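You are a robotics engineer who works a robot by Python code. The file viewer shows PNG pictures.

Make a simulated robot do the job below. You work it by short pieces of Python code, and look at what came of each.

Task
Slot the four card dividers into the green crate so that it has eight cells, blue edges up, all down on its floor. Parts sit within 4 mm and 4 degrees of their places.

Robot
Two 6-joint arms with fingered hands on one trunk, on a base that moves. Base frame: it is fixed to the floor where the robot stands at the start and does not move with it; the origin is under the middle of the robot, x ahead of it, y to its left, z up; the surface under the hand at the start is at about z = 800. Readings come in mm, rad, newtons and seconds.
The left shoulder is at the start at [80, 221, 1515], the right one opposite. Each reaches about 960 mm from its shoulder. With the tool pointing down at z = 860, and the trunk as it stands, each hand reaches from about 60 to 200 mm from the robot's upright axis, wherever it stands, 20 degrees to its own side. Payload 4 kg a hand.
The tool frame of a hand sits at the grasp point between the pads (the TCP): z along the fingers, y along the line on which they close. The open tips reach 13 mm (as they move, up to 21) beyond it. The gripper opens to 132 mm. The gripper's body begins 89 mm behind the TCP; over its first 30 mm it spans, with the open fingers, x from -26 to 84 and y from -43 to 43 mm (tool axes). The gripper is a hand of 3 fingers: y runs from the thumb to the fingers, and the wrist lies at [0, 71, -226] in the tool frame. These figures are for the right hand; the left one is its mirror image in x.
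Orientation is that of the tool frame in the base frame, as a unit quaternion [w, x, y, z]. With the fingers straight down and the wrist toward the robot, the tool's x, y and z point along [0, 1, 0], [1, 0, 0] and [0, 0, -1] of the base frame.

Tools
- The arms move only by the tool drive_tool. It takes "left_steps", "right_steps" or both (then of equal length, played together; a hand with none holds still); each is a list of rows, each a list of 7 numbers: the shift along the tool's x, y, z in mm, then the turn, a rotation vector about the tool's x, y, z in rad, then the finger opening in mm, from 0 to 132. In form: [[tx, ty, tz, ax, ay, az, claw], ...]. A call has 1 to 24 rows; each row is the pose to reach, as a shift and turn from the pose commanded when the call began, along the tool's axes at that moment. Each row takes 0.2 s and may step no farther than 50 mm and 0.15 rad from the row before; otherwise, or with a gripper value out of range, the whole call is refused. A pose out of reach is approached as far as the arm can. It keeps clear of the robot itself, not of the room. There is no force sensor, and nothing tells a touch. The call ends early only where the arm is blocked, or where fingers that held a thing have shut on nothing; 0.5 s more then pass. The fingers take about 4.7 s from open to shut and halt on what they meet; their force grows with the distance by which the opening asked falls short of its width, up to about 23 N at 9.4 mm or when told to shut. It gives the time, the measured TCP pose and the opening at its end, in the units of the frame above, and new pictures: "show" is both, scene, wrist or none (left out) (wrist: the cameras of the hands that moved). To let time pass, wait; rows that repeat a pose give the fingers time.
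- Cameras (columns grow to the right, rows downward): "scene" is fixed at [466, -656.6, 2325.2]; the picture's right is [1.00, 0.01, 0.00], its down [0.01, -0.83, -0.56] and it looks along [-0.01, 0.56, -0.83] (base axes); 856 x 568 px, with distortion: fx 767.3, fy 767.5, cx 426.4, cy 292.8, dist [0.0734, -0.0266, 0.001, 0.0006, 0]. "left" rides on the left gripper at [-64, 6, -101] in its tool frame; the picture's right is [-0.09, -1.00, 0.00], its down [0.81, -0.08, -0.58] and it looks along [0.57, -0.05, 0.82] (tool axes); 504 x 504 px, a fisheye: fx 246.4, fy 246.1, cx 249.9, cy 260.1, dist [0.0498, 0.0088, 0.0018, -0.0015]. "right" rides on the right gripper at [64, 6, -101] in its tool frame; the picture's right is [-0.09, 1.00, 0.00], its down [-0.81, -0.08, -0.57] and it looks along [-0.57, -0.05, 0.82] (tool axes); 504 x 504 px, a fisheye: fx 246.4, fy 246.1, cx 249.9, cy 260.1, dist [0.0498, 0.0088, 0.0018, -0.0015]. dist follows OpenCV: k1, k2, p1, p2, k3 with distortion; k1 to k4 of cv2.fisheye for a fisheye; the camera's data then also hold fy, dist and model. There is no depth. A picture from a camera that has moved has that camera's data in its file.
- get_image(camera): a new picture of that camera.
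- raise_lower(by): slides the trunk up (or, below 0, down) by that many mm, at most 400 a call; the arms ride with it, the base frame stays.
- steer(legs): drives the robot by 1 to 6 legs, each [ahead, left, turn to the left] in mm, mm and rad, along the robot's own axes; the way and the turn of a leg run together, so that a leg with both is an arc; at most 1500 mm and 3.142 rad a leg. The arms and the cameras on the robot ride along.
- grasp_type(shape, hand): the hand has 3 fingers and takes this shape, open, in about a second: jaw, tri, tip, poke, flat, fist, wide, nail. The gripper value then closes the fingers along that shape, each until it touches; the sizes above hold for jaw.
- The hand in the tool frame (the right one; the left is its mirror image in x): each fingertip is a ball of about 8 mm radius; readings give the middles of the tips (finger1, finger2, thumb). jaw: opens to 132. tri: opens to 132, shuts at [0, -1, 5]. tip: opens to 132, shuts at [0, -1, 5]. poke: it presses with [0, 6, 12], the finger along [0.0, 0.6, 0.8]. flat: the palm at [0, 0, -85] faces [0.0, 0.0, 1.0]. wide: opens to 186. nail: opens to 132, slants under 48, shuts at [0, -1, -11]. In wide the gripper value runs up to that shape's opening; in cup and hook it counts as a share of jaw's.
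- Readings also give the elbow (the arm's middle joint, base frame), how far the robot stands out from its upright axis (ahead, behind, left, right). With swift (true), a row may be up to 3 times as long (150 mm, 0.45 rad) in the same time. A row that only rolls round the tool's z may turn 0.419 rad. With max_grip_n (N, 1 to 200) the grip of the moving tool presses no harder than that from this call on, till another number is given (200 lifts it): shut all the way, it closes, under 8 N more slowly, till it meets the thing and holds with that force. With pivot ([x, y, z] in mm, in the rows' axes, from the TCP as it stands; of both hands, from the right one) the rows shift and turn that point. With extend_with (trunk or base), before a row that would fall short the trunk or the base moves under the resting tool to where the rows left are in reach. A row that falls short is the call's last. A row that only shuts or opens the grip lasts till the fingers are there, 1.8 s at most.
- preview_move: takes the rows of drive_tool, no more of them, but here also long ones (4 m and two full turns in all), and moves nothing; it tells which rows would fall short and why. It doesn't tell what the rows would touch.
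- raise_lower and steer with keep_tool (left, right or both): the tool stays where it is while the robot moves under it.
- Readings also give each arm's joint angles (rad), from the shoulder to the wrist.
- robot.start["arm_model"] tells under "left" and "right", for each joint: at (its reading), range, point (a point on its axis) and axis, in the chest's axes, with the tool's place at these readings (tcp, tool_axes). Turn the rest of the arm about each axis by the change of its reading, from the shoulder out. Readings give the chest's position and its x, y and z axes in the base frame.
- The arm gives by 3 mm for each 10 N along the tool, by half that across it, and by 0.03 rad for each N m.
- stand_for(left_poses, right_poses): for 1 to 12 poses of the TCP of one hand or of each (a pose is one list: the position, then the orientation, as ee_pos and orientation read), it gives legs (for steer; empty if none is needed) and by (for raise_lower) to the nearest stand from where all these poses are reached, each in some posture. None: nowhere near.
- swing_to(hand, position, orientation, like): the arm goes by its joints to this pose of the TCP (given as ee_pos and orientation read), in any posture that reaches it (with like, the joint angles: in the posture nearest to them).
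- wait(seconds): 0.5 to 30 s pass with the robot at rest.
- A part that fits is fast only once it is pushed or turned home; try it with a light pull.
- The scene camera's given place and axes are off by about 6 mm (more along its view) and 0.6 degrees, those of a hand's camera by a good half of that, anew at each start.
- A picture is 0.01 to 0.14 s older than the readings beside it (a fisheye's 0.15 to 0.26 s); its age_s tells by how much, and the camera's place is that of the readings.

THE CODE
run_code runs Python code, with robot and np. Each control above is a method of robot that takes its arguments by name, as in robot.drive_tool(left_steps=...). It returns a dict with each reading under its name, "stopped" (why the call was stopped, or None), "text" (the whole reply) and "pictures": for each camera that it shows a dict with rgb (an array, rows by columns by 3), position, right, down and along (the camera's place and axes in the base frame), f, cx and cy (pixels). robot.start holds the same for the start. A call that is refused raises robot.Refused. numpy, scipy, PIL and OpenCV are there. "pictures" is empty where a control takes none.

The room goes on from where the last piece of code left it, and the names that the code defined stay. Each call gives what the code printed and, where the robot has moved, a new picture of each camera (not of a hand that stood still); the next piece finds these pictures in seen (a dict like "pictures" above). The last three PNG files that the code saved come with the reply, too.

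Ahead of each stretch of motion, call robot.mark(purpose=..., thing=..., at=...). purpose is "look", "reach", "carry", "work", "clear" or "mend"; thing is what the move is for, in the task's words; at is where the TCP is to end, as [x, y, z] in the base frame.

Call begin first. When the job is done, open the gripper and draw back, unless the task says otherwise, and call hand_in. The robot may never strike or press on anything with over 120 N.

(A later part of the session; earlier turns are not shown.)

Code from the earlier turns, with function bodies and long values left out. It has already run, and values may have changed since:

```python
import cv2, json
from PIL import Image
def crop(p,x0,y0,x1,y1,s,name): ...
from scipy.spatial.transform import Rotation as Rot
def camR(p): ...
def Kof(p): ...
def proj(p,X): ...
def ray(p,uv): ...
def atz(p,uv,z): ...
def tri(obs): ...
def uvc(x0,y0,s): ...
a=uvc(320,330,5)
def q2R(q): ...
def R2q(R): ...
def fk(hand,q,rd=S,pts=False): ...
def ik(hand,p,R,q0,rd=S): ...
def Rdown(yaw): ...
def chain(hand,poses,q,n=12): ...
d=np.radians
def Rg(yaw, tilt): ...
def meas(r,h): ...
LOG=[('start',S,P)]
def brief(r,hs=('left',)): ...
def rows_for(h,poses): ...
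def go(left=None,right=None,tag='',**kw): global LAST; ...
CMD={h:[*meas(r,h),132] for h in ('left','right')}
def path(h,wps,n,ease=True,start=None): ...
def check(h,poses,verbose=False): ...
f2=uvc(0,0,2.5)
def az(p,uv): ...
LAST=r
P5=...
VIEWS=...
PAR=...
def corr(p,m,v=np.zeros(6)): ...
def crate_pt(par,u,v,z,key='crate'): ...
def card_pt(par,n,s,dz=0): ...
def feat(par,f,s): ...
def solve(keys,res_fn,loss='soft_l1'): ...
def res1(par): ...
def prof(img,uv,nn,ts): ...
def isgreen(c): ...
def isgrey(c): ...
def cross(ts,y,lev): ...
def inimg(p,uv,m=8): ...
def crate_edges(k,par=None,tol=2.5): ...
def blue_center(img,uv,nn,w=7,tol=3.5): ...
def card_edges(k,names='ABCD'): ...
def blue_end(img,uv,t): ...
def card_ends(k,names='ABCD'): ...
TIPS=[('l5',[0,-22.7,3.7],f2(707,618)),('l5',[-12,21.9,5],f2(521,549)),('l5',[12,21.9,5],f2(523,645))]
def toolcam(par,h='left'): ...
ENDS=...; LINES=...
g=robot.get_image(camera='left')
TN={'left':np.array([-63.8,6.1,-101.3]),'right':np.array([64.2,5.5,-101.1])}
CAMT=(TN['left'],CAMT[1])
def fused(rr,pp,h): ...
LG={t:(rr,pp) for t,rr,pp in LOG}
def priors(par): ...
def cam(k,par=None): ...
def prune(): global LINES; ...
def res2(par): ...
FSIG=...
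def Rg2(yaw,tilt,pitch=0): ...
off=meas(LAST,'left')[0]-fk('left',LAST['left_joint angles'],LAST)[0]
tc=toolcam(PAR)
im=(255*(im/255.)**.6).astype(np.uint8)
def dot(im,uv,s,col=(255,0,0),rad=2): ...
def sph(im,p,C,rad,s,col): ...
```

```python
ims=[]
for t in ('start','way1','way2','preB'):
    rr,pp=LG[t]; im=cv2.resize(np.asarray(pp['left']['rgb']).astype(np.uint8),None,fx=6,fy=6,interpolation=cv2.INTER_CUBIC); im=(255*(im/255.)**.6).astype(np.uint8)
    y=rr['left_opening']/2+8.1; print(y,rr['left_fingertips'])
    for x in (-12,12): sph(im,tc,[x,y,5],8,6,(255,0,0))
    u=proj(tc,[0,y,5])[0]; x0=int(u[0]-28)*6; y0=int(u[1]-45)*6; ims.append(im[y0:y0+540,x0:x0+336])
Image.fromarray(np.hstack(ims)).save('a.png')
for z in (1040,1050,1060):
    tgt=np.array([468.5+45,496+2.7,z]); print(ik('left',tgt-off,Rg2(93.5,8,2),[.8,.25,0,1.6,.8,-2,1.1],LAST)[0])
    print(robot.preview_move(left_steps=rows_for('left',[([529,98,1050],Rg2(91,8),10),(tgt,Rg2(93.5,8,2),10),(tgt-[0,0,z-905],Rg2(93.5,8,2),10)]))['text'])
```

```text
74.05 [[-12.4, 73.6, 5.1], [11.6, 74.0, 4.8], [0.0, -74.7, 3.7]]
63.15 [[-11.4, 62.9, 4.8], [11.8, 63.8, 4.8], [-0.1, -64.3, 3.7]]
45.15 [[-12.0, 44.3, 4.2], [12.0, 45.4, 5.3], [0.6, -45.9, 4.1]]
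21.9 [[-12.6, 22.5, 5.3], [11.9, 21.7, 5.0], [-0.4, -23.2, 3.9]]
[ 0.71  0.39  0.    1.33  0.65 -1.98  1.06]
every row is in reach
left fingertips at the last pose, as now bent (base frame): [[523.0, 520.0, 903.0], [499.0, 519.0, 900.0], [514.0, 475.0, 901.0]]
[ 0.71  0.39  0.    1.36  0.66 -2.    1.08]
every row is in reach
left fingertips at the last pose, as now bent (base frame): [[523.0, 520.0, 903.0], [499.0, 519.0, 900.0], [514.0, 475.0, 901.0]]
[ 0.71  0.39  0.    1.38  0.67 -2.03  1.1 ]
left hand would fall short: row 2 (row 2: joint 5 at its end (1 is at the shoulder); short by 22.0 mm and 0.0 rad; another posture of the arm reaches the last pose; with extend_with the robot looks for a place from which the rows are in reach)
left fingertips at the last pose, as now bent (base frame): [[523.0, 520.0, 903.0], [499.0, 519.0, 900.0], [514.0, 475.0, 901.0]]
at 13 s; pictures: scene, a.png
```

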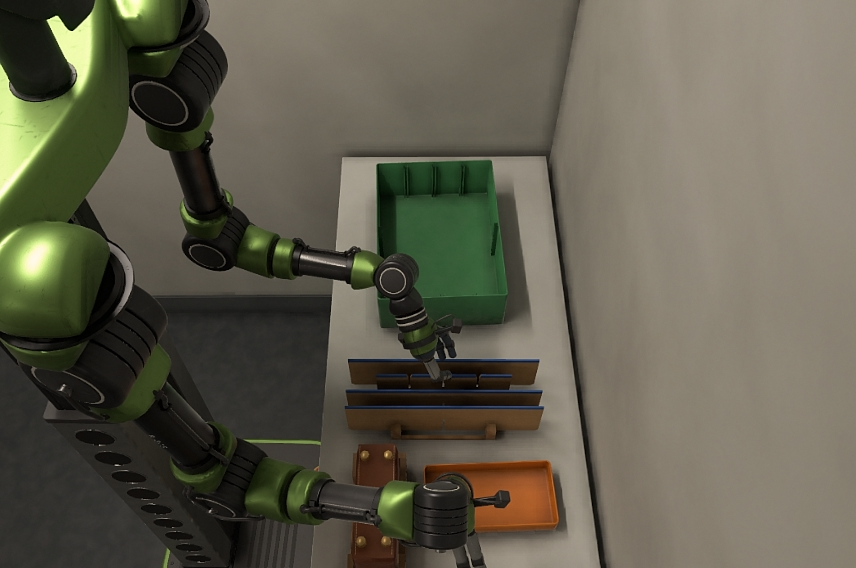

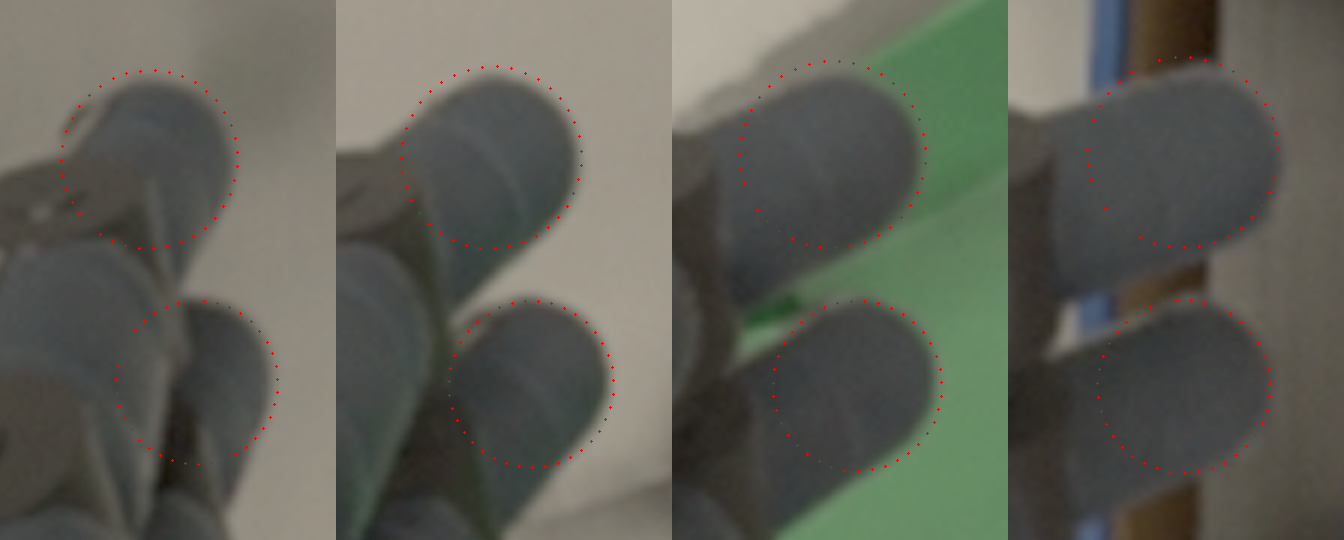

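```python
robot.mark(purpose='reach',thing='short card divider',at=[528,98,912])
pl=path('left',[([529,100,935],Rg2(90.9,8),12)],7); check('left',pl)
r=go(left=pl,tag='preB2'); P6=r['pictures']
def addview(k,r): VIEWS[k]=('left',fused(r,r['pictures'],'left')); PAR['v'+k]=np.zeros(6)
addview('l6',r)
def overlay(k,name,feats,s=2.5,box=None,gam=.7,extra=None):
    p=cam(k); im=cv2.resize(np.asarray(p['rgb']).astype(np.uint8),None,fx=s,fy=s,interpolation=cv2.INTER_CUBIC); im=(255*(im/255.)**gam).astype(np.uint8)
    for f in feats: dot(im,proj(p,feat(PAR,f,np.linspace(-1,1,41))),s,(255,0,0),1)
    if extra is not None: dot(im,proj(p,extra),s,(255,255,0),1)
    if box: im=im[int(box[1]*s):int(box[3]*s),int(box[0]*s):int(box[2]*s)]
    if name: Image.fromarray(im).save(name)
    return im
_=overlay('l6','a.png',['A','B','C','D','ty-','by-'])
```

```text
left min [-0.16 -0.14  0.    1.39  0.69 -1.33  1.45] max [-0.12  0.12  0.    1.73  0.7  -1.17  1.54] step 10.2 0.054
t 15.1 stopped None chest [4.3, 0.8, 1584.5]
left [527.2  98.9 935.1] err [-1.8 -1.1  0.1] rot err deg [-0.19 -0.03  0.12] open 11.3 q [-0.124, 0.099, 0.0, 1.422, 0.695, -1.33, 1.559]
at 15 s; pictures: scene, left, a.png
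```

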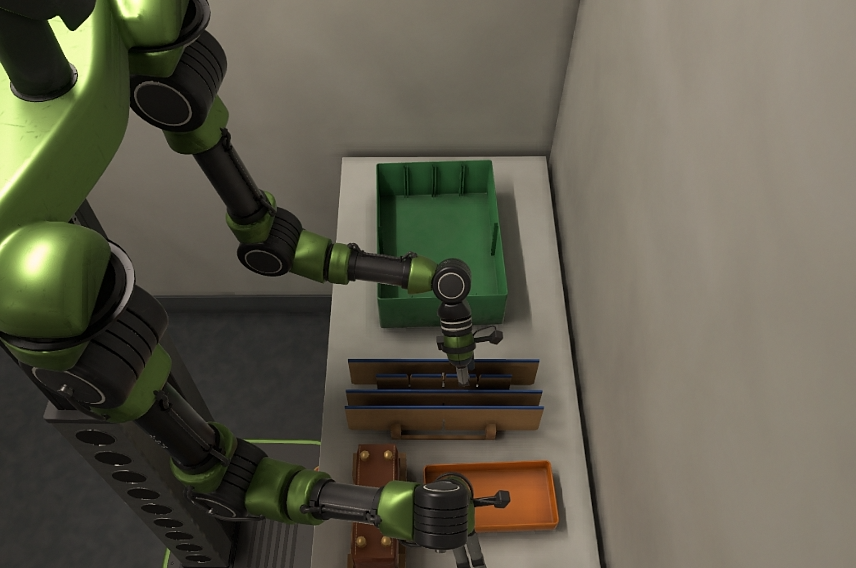

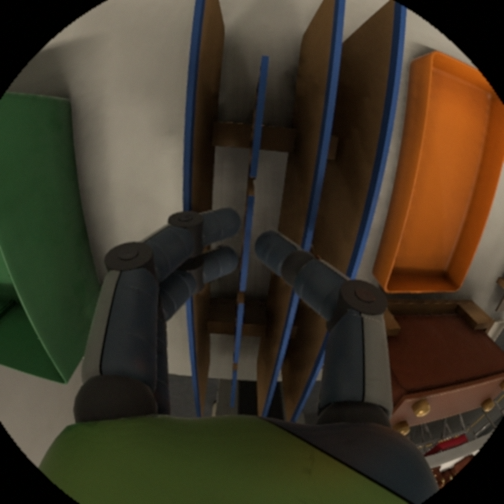

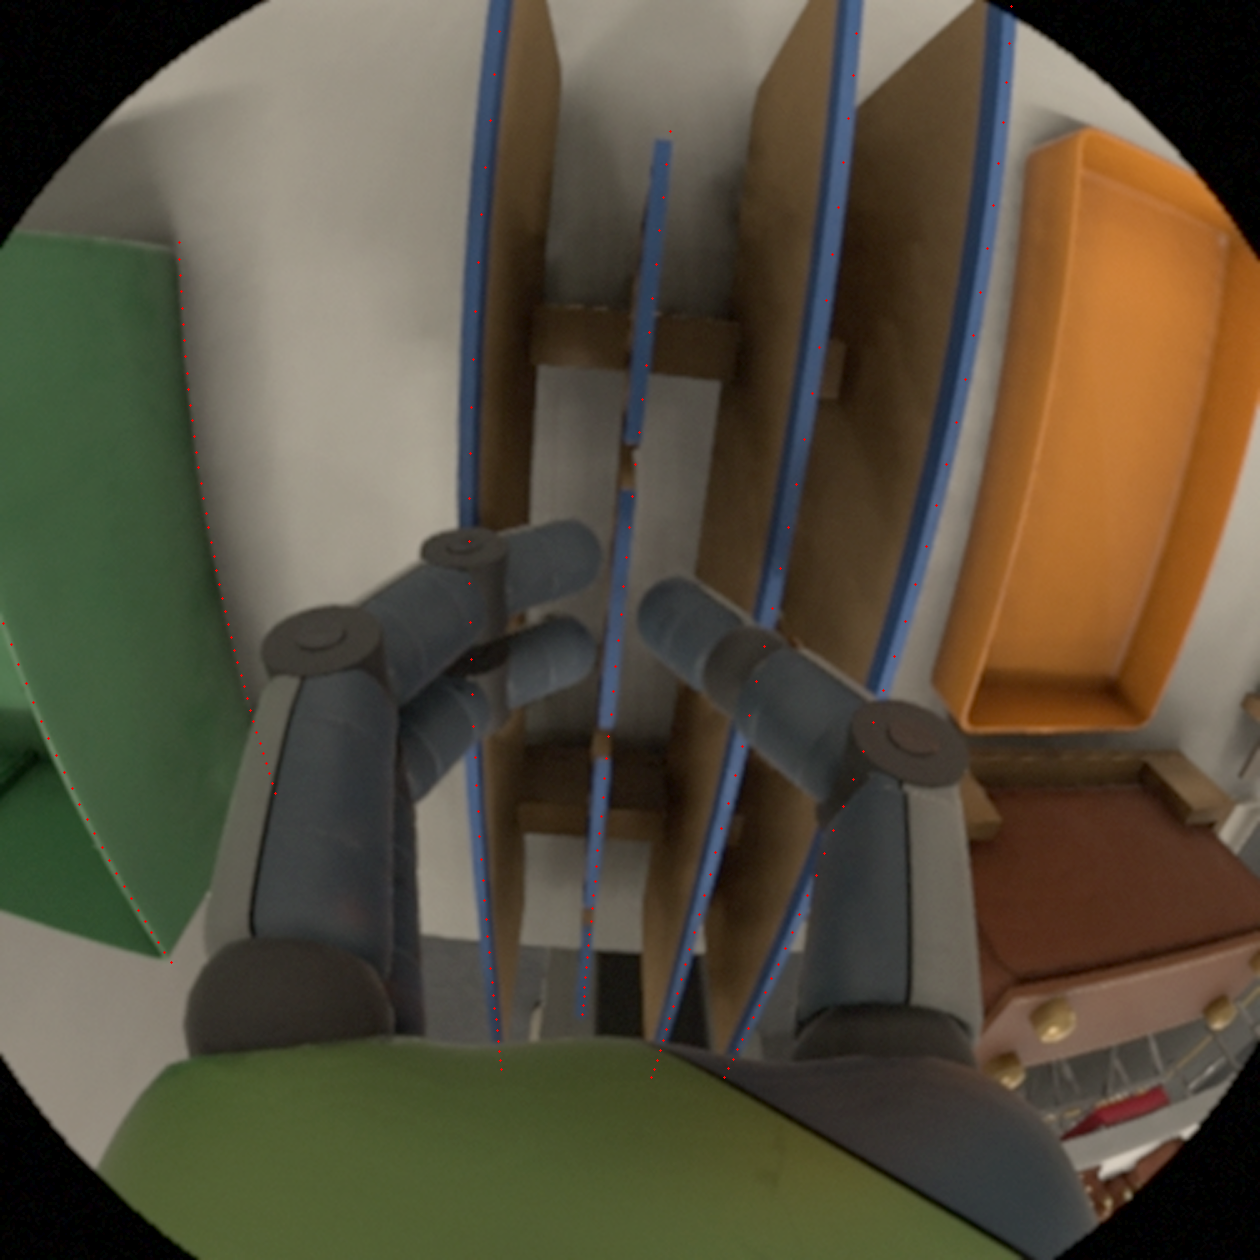

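```python
def card_edges(k,names='ABCD',w=9):
    p=cam(k); img=np.asarray(p['rgb'],float); out=[]
    for f in names:
        S_,U,N=[],[],[]
        for s in np.linspace(-.94,.94,40):
            if f=='B' and min(abs(s),abs(abs(s)-.5))<.07: continue
            uv,u2=proj(p,feat(PAR,f,np.array([s,s+.01]))); t=u2-uv; t/=np.linalg.norm(t); nn=np.array([-t[1],t[0]])
            if not inimg(p,uv,10): continue
            o_=blue_center(img,uv,nn,w if k[0]!='s' else 5)
            if o_: S_.append(s); U.append(uv+o_[0]*nn); N.append(nn)
        if len(S_)>2: out.append((k,f,np.array(S_),np.array(U),np.array(N)))
    return out
TIPS=[('l5',[-12,21.9,5],f2(521,549)),('l5',[12,21.9,5],f2(523,645)),('l6',[-12,13.9,5],f2(563,555)),('l6',[12,13.9,5],f2(560,649))]
for y,sh in ((74,(-.5,.7)),(63.1,(-.3,.7)),(45.1,(-.3,1))):
    for x in (-12,12): TIPS.append(('',[x,y,5],proj(tc,[x,y,5])[0]+sh))
def res2(par):
    C={k:cam(k,par) for k in VIEWS}; out=priors(par); out.append([(par['crate'][6]-800)/4]); out.append(par['fs']/.004)
    for k,f,s,uv,t in ENDS: out.append([(proj(C[k],card_pt(par,f,s,2.5))[0]-uv)@t/.6])
    for k,f,s,uv,nn in LINES: out.append(((proj(C[k],feat(par,f,s))-uv)*nn).sum(1)/((0.3 if f[0]!='b' else .6)*np.sqrt(max(len(s)/3,1))))
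    tc=toolcam(par); out+=[(proj(tc,X)[0]-uv)/3.5 for k,X,uv in TIPS]
    return np.concatenate(out)
LINES+=card_edges('l6')+crate_edges('l6'); ENDS+=[('l6','B',1,np.array(f2(663,141)),np.array([0,-1.]))]
o,sd=solve(list(PAR),res2); print('cost',o.cost)
for k in PAR:
    if k[0]!='v' or k in('vl6','vl5'): print(k,np.round(PAR[k],4).tolist(),np.round(sd[k],4).tolist())
for k,f,s,uv,nn in LINES:
    if k=='l6': rr=((proj(cam(k),feat(PAR,f,s))-uv)*nn).sum(1); print(k,f,len(s),'%.2f %.2f'%(rr.mean(),rr.std()),end='; ')
def toolpose(k):
    pc=cam(k); tc=toolcam(PAR); R=camR(pc).T@camR(tc); return pc['position']-R@tc['position'],R
pt,Rt=toolpose('l6'); print('\n',pt,np.degrees(Rot.from_matrix(Rt@CMD['left'][1].T).as_rotvec()))
print((card_pt(PAR,'B',np.array([-1,0,.3,1]))-pt)@Rt)
def onplane(p,uv,n):
    c=PAR[n]; nn=np.array([-np.sin(c[2]),np.cos(c[2]),0]); v=ray(p,uv); o_=p['position']; return o_+v*((np.r_[c[:2],0]-o_)@nn)/(v@nn)
print('D bottom',onplane(cam('s3'),a(250,498),'D'),onplane(cam('s3'),a(1000,499),'D'),'top',onplane(cam('s3'),a(1000,381),'D'),'slot end',onplane(cam('s3'),a(618,448),'D'))
print('A bottom',onplane(cam('l4'),f2(862,270),'A'),onplane(cam('l4'),f2(1058,905),'A'),'slot end',onplane(cam('l4'),f2(1022,622),'A'))
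```

```text
cost 25.97647525006221
scene [-1.1613, 0.4545, -6.332, 0.0057, -0.003, -0.0029] [3.5571, 3.4338, 6.0661, 0.002, 0.0022, 0.0027]
left [1.5835, -0.0162, -6.5867, -0.0042, -0.0041, 0.0006] [0.6808, 0.6122, 1.2701, 0.0019, 0.0019, 0.0021]
right [0.1788, -2.5031, -4.7351, 0.0043, 0.0037, -0.0019] [1.0082, 1.34, 1.3506, 0.003, 0.0027, 0.0024]
crate [468.8678, 496.4782, 0.0586, 144.5989, 206.1552, 922.1651, 799.4391] [1.1173, 2.0318, 0.0028, 0.8197, 1.571, 1.6804, 3.5045]
A [483.5171, 134.0298, 0.0166] [0.7608, 0.7764, 0.0024]
B [484.3693, 97.8997, 0.0166] [0.7121, 0.7617, 0.0025]
C [484.5976, 61.6111, 0.0169] [0.7671, 0.7741, 0.0026]
D [485.2838, 25.625, 0.0159] [0.749, 0.7968, 0.0027]
card [202.331, 141.2014, 916.3033] [0.7126, 0.5953, 1.493]
vl5 [-0.7112, 0.4353, 0.6599, -0.0012, -0.0015, 0.0007] [0.4789, 0.5127, 0.491, 0.0014, 0.0014, 0.0011]
fs [-0.0034, -0.0012, 0.0008] [0.0035, 0.0024, 0.0033]
vl6 [0.5977, -0.2642, -0.8587, 0.0006, 0.0005, -0.0] [0.4627, 0.5383, 0.539, 0.0014, 0.0013, 0.0011]
l6 A 16 -0.08 0.11; l6 B 17 0.10 0.19; l6 C 23 -0.01 0.21; l6 D 15 0.00 0.41; l6 tx- 7 -0.02 0.05; l6 by- 13 -0.04 0.12; 
 [527.96  98.27 935.74] [-0.18 -0.18  0.29]
[[185.68   1.18  -7.05]
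 [ 45.91   0.59  13.04]
 [  3.98   0.42  19.07]
 [-93.85   0.01  33.13]]
D bottom [329.11  23.14 806.84] [650.43  28.25 808.  ] top [639.28  28.08 921.71] slot end [486.11  25.64 857.28]
A bottom [681.01 137.3  806.52] [296.42 130.93 811.47] slot end [482.32 134.01 857.19]
at 15 s; pictures: none, as the robot has not moved
```

```python
R_=Rg2(90.75,8)
pl=path('left',[([529,100,913.5],R_,9)],4)+[(np.array([529,100,913.5]),R_,0)]
r=go(left=pl,tag='gripB'); addview('l7',r); print(r['left_fingertips'])
_=overlay('l7','a.png',['A','B','C','D','ty-','by-'])
```

```text
t 17.4 stopped None chest [4.2, 0.9, 1584.5]
left [526.9  97.8 914. ] err [-2.1 -2.2  0.5] rot err deg [-0.06 -0.03  0.05] open 0.4 q [-0.124, 0.113, 0.0, 1.342, 0.705, -1.286, 1.508]
[[-12.2, 6.8, 5.2], [12.1, 6.7, 4.3], [0.2, -6.8, 2.4]]
at 17 s; pictures: scene, left, a.png
```

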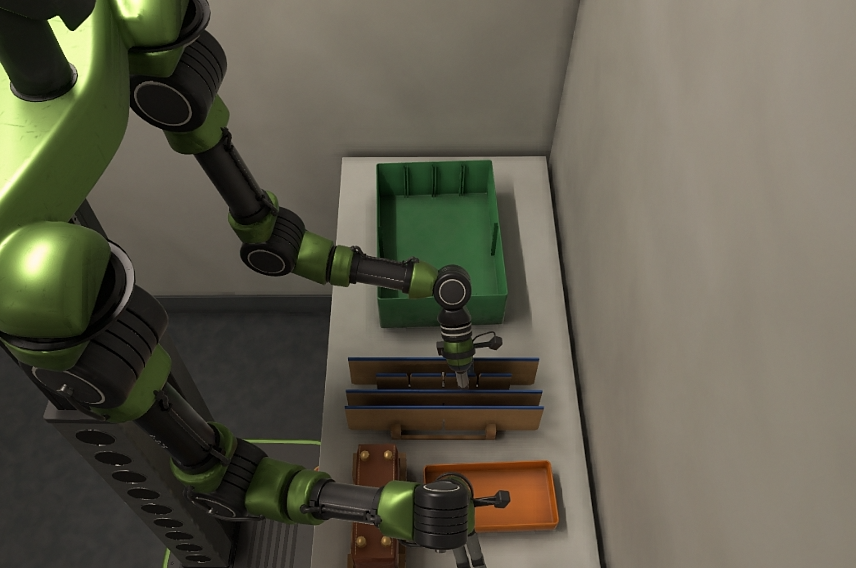

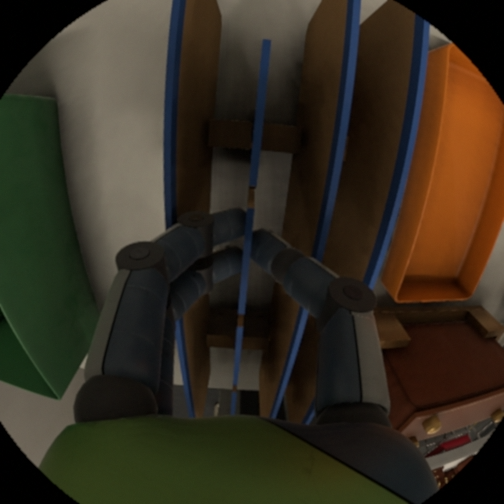

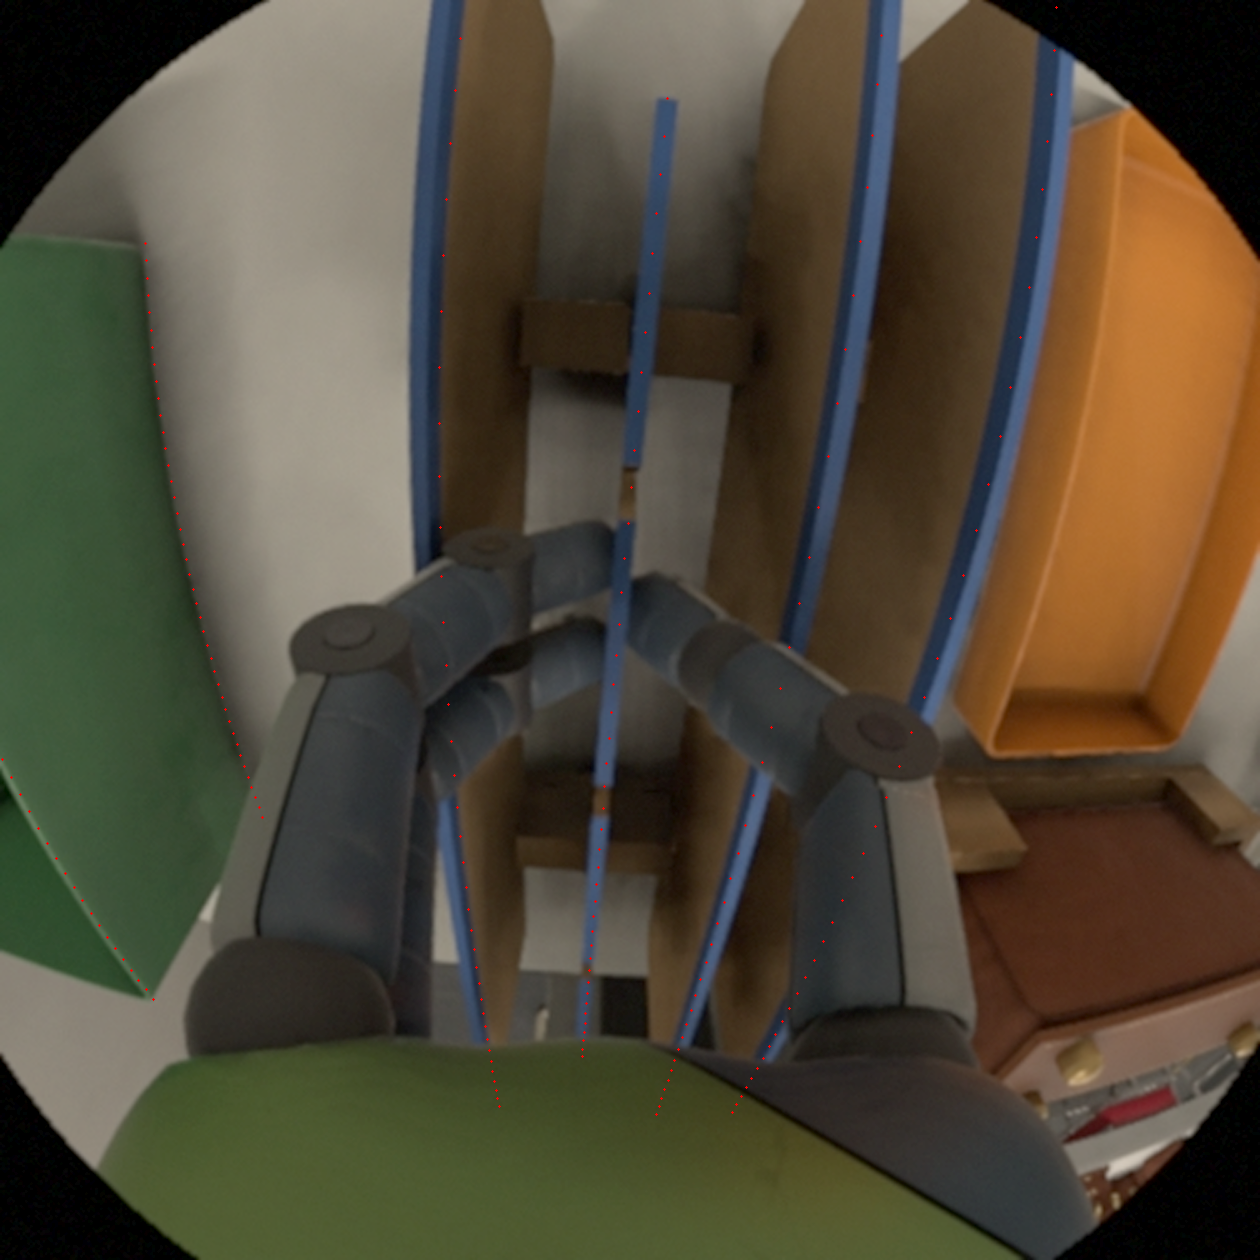

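```python
robot.mark(purpose='carry',thing='short card divider',at=[512,499,910])
pl=path('left',[([529,100,940],R_,0)],4)
r=go(left=pl,tag='liftB'); addview('l8',r); print(r['left_fingertips'])
_=overlay('l8','a.png',['A','C','D','ty-','by-'],extra=card_pt(PAR,'B',np.linspace(-1,1,5),26.5+2.5))
crop(r['pictures']['scene'],320,330,580,460,5,'b.png')
```

```text
t 18.6 stopped None chest [4.1, 0.9, 1584.5]
left [528.8  98.7 940.2] err [-0.2 -1.3  0.2] rot err deg [-0.05 -0.15 -0.06] open 0.5 q [-0.126, 0.099, 0.0, 1.435, 0.693, -1.346, 1.56]
[[-12.2, 6.8, 5.2], [12.1, 6.7, 4.3], [0.2, -6.8, 2.4]]
at 19 s; pictures: scene, left, a.png, b.png
```

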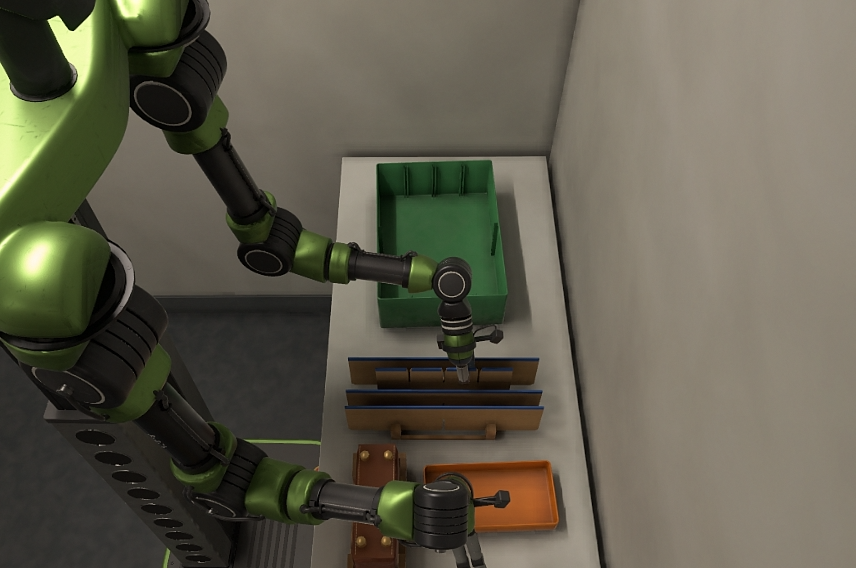

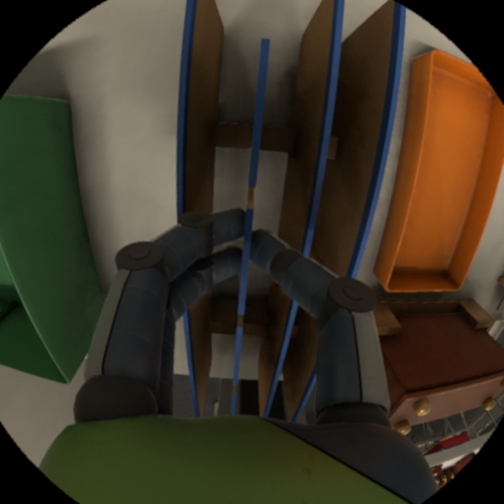

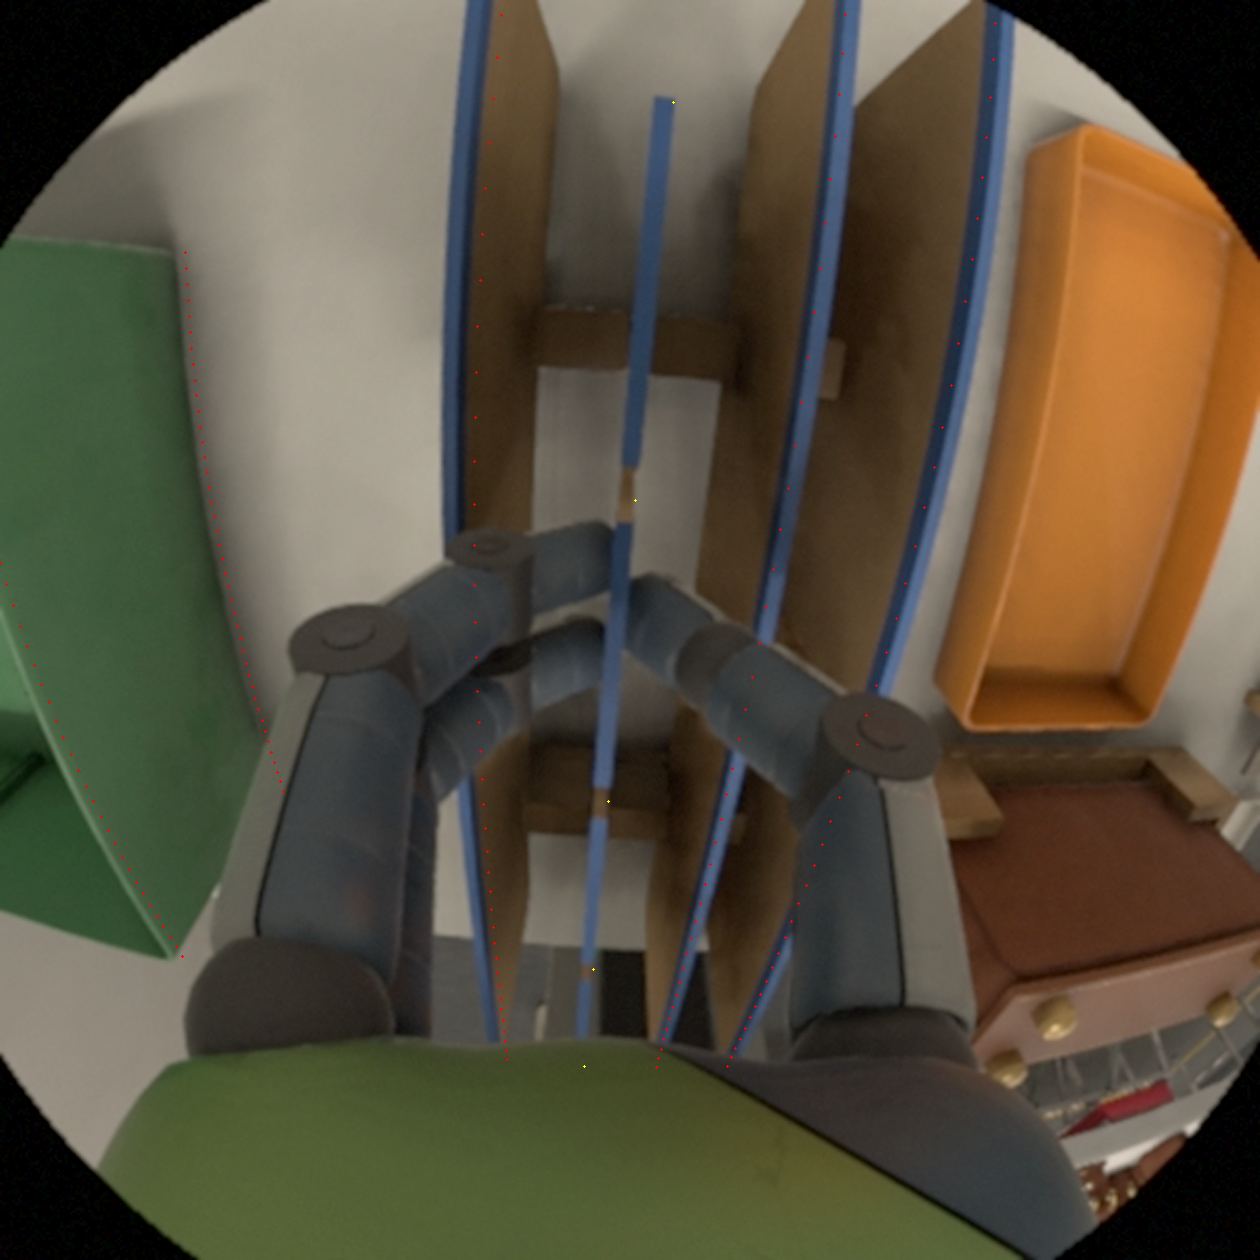

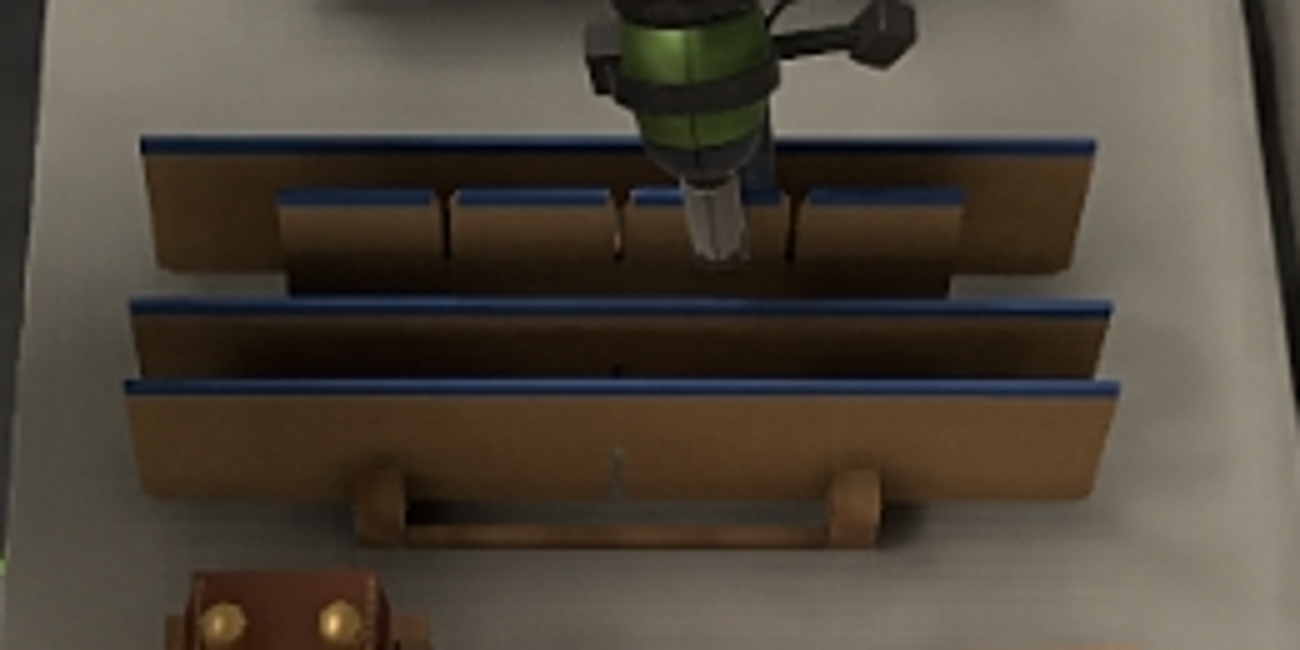

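```python
Rc=Rg2(93.2,8,1)
pl=path('left',[([529,100,1035],R_,0),([527,135,1060],R_,0),([517,380,1056],Rc,0),([515,462,1043],Rc,0)],20); check('left',pl,True)
pv=robot.preview_move(left_steps=rows_for('left',pl))['text']; print(pv)
if pv.startswith('every row'):
    r=go(left=pl,tag='overB'); addview('l9',r)
    _=overlay('l9','a.png',['ty-','ty+','tx-','tx+'])
    crop(r['pictures']['scene'],365,150,520,335,7,'b.png')
```

```text
[529.   100.   954.23] [-0.12  0.11  0.    1.46  0.69 -1.38  1.58] 0.0
[529.   100.   977.59] [-0.12  0.1   0.    1.53  0.68 -1.43  1.63] 0.0
[ 529.    100.   1003.32] [-0.12  0.1   0.    1.61  0.68 -1.49  1.67] 0.0
[ 529.    100.   1025.18] [-0.12  0.11  0.    1.67  0.67 -1.54  1.71] 0.0
[ 528.72  104.62 1044.29] [-0.11  0.11  0.    1.72  0.68 -1.59  1.74] 0.0
[ 527.29  129.55 1059.26] [-0.05  0.11  0.    1.76  0.69 -1.66  1.72] 0.0
[ 526.13  152.44 1059.98] [ 0.01  0.1   0.    1.77  0.7  -1.69  1.69] 0.0
[ 525.    176.   1059.88] [ 0.06  0.1   0.    1.77  0.71 -1.72  1.65] 0.0
[ 523.86  200.52 1059.7 ] [ 0.12  0.11  0.    1.77  0.72 -1.76  1.61] 0.0
[ 522.74  225.77 1059.43] [ 0.18  0.11  0.    1.76  0.73 -1.79  1.57] 0.0
[ 521.64  251.55 1059.08] [ 0.24  0.12  0.    1.75  0.73 -1.82  1.53] 0.0
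[ 520.57  277.65 1058.64] [ 0.3   0.13  0.    1.73  0.73 -1.85  1.48] 0.0
[ 519.56  303.87 1058.11] [ 0.35  0.15  0.    1.71  0.73 -1.88  1.44] 0.0
[ 518.61  329.99 1057.49] [ 0.41  0.17  0.    1.68  0.73 -1.91  1.39] 0.0
[ 517.75  355.81 1056.78] [ 0.46  0.2   0.    1.64  0.73 -1.93  1.35] 0.0
[ 516.97  381.11 1055.96] [ 0.51  0.23  0.    1.6   0.72 -1.95  1.3 ] 0.0
[ 516.28  406.07 1053.58] [ 0.56  0.26  0.    1.55  0.71 -1.97  1.25] 0.0
[ 515.67  430.96 1049.27] [ 0.6   0.29  0.    1.49  0.7  -1.98  1.2 ] 0.0
[ 515.23  450.83 1045.24] [ 0.64  0.32  0.    1.44  0.69 -1.98  1.16] 0.0
[ 515.  462. 1043.] [ 0.65  0.34  0.    1.4   0.69 -1.98  1.13] 0.0
left min [-0.12  0.1   0.    1.4   0.67 -1.98  1.13] max [ 0.65  0.34  0.    1.77  0.73 -1.38  1.74] step 29.1 0.005
every row is in reach
left fingertips at the last pose, as now bent (base frame): [[525.0, 469.0, 1041.0], [502.0, 467.0, 1037.0], [514.0, 454.0, 1041.0]]
t 23.7 stopped None chest [3.7, 1.7, 1584.2]
left [ 513.8  461.5 1043.8] err [-1.2 -0.5  0.8] rot err deg [ 0.04 -0.06  0.06] open 0.5 q [0.656, 0.326, 0.0, 1.44, 0.691, -1.99, 1.136]
at 24 s; pictures: scene, left, a.png, b.png
```

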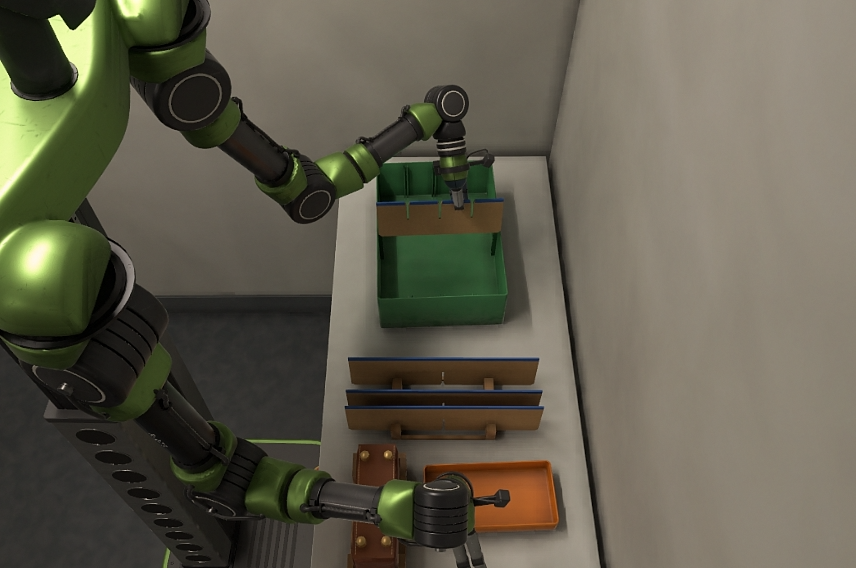

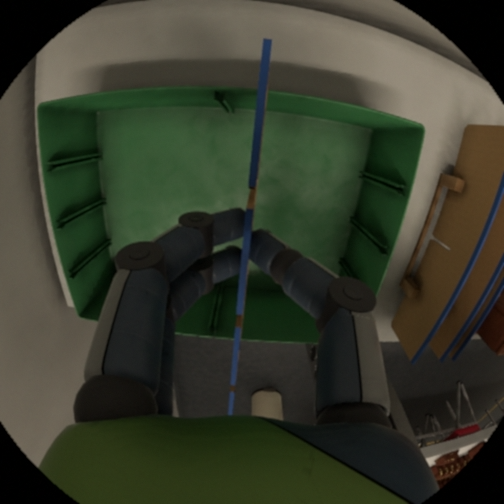

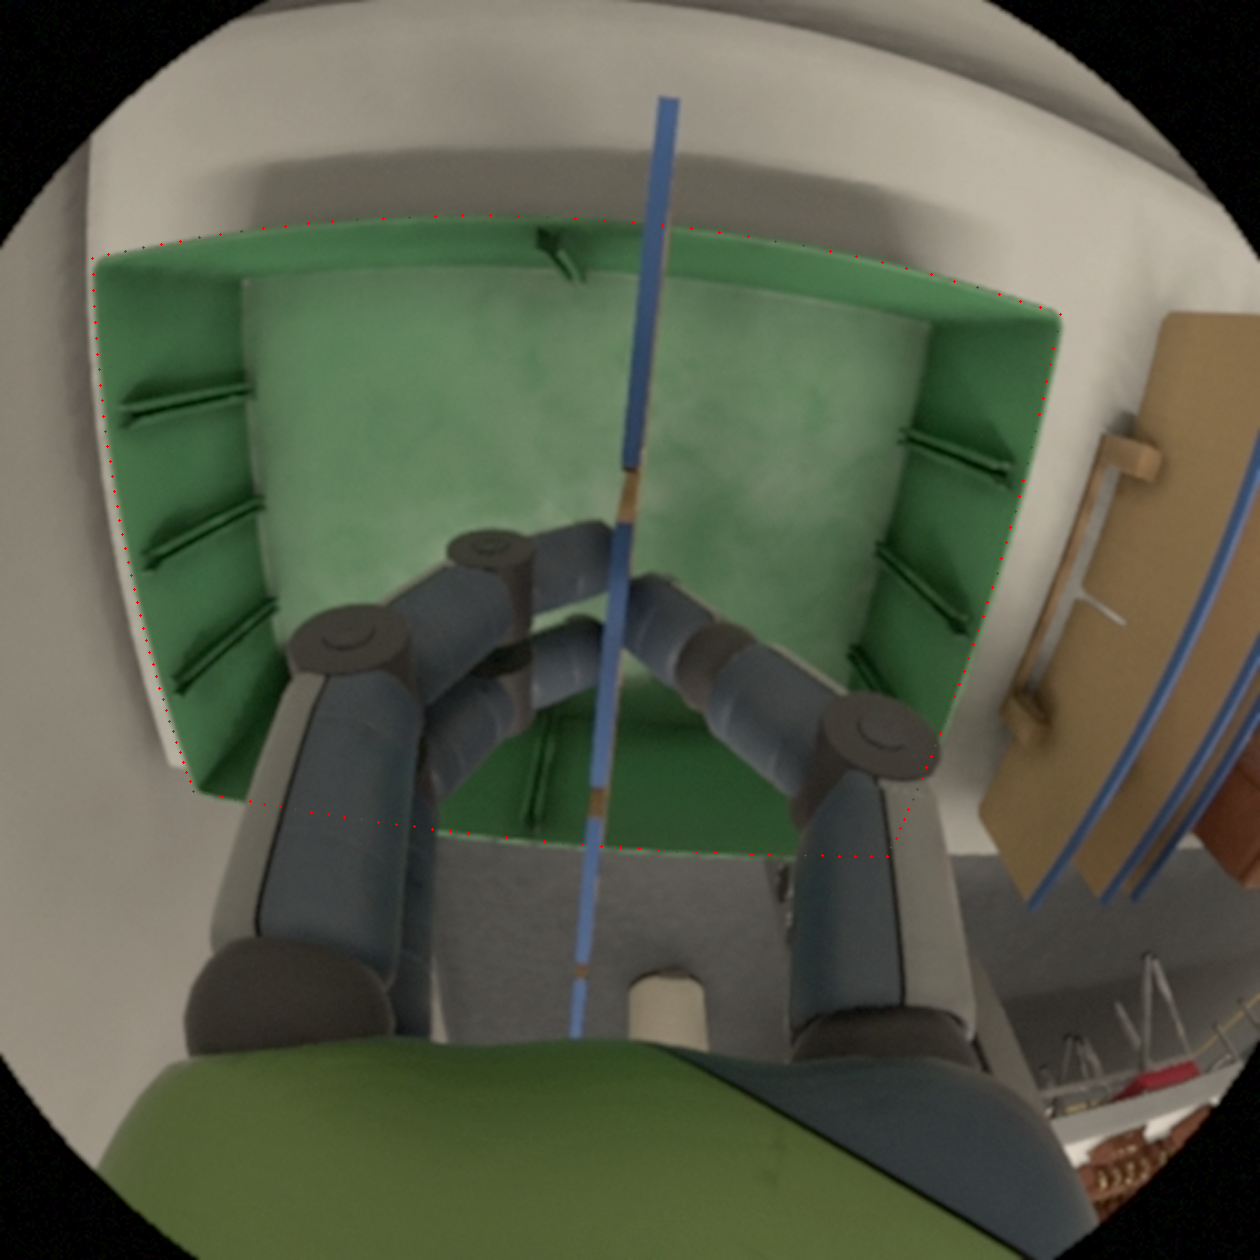

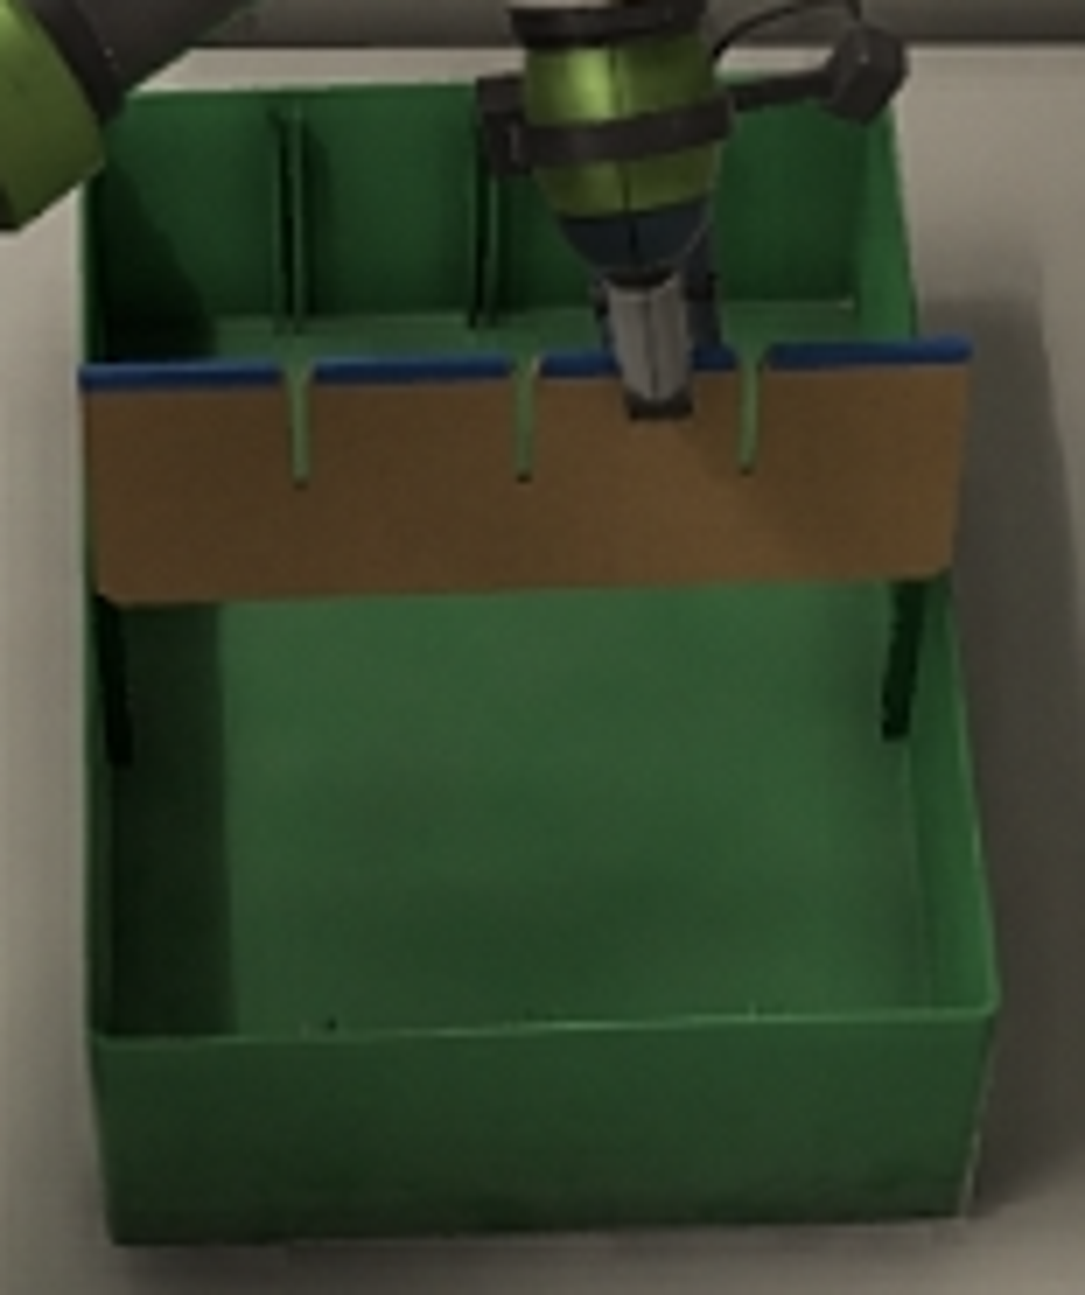

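```python
def avgpic(camname,n=6):
    ims=[np.asarray(robot.get_image(camera=camname)['pictures'][camname]['rgb'],float) for _ in range(n)]
    return np.mean(ims,0)
VIEWS['l9'][1]['rgb']=avgpic('left')
LINES+=crate_edges('l9'); 
o,sd=solve(list(PAR),res2); print('cost',o.cost)
def show():
  for k in PAR:
    if k[0]!='v': print(k,np.round(PAR[k],4).tolist())
show(); print(PAR['vl9'][:3],PAR['vl9'][3:]*1000)
def lres(kk):
  for k,f,s,uv,nn in LINES:
    if k==kk: rr=((proj(cam(k),feat(PAR,f,s))-uv)*nn).sum(1); print(k,f,len(s),'%.2f %.2f'%(rr.mean(),rr.std()),end='; ')
  print()
lres('l9')
c_=PAR['crate']; zz=np.linspace(803,c_[5],8)
ex=np.vstack([crate_pt(PAR,sg*(c_[3]-2.5),0,zz) for sg in (1,-1)]+[crate_pt(PAR,u,sg*(c_[4]-2.5),zz) for sg in (1,-1) for u in (-71,0,71)])
i1=overlay('l9',None,['tx+'],s=10,box=(205,75,280,135),extra=ex); i2=overlay('l9',None,['tx-'],s=10,box=(195,285,270,345),extra=ex,gam=.55)
Image.fromarray(np.hstack([i1,i2])).save('a.png')
i1=overlay('l9',None,['ty+'],s=7,box=(30,135,120,290),extra=ex); i2=overlay('l9',None,['ty-'],s=7,box=(335,135,425,290),extra=ex)
Image.fromarray(np.hstack([i1,i2])).save('b.png')
img=VIEWS['l9'][1]['rgb']
for row in (60,130,170,300,360):
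    x=int(np.argmax((img[row,:,2]-img[row,:,0])[200:300]))+200; print(row,x-8); print(img[row,x-8:x+11].T.astype(int))
```

```text
cost 41.65041598230852
scene [-0.7745, 0.4013, -5.9109, 0.0055, -0.0033, -0.0042]
left [1.6808, -0.2344, -6.7884, -0.0053, -0.0048, -0.0002]
right [0.1704, -2.5391, -4.8717, 0.0044, 0.004, -0.0027]
crate [468.6518, 495.6578, 0.0603, 144.6467, 205.6935, 922.7908, 800.0056]
A [483.5321, 133.9746, 0.0173]
B [484.4656, 97.8445, 0.0175]
C [484.6525, 61.559, 0.018]
D [485.3191, 25.5866, 0.0172]
card [202.2672, 141.1219, 916.4417]
fs [-0.0029, -0.0006, 0.001]
[-0.21 -0.03  0.2 ] [-0.66 -0.93  0.48]
l9 tx+ 14 -0.02 0.83; l9 tx- 11 -0.06 0.19; l9 ty+ 27 0.03 0.14; l9 ty- 22 0.04 0.54; 
60 257
[[ 87  86  85  77  56  40  37  36  36  36  37  42  64  94 104 105 103 104 105]
 [ 83  82  82  79  65  55  55  56  56  56  55  55  71  94 100  99  98  99  99]
 [ 71  71  76  82  81  81  87  89  89  88  86  81  85  94  91  86  84  85  86]]
130 250
[[71 73 69 53 35 27 26 27 27 28 30 43 62 74 74 71 68 67 67]
 [98 99 93 76 54 44 43 43 43 43 42 49 67 84 93 95 94 94 95]
 [65 69 71 67 61 63 66 68 68 67 62 59 60 63 63 63 61 61 61]]
170 245
[[70 71 71 69 55 32 21 22 23 23 23 27 41 63 78 81 79 79 77]
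 [97 97 97 92 75 49 36 36 36 36 35 36 46 67 87 96 97 98 97]
 [64 65 67 68 64 52 50 55 57 56 54 50 49 58 66 69 69 69 69]]
300 232
[[15 15 14 14 19 32 44 46 45 46 50 56 54 38 22 18 16 16 16]
 [34 34 34 34 38 51 63 65 64 64 63 64 59 45 35 35 35 36 36]
 [14 14 15 20 36 63 87 97 97 96 90 80 61 35 17 15 15 15 15]]
360 227
[[ 48  48  48  46  46  49  50  49  49  52  57  59  56  55  55  55  55  55  55]
 [ 47  47  47  47  51  59  65  67  67  67  65  60  54  51  52  52  52  52  53]
 [ 42  42  43  47  60  79  93 100 100  96  85  67  53  47  47  47  48  48  48]]
at 24 s; pictures: a.png, b.png
```

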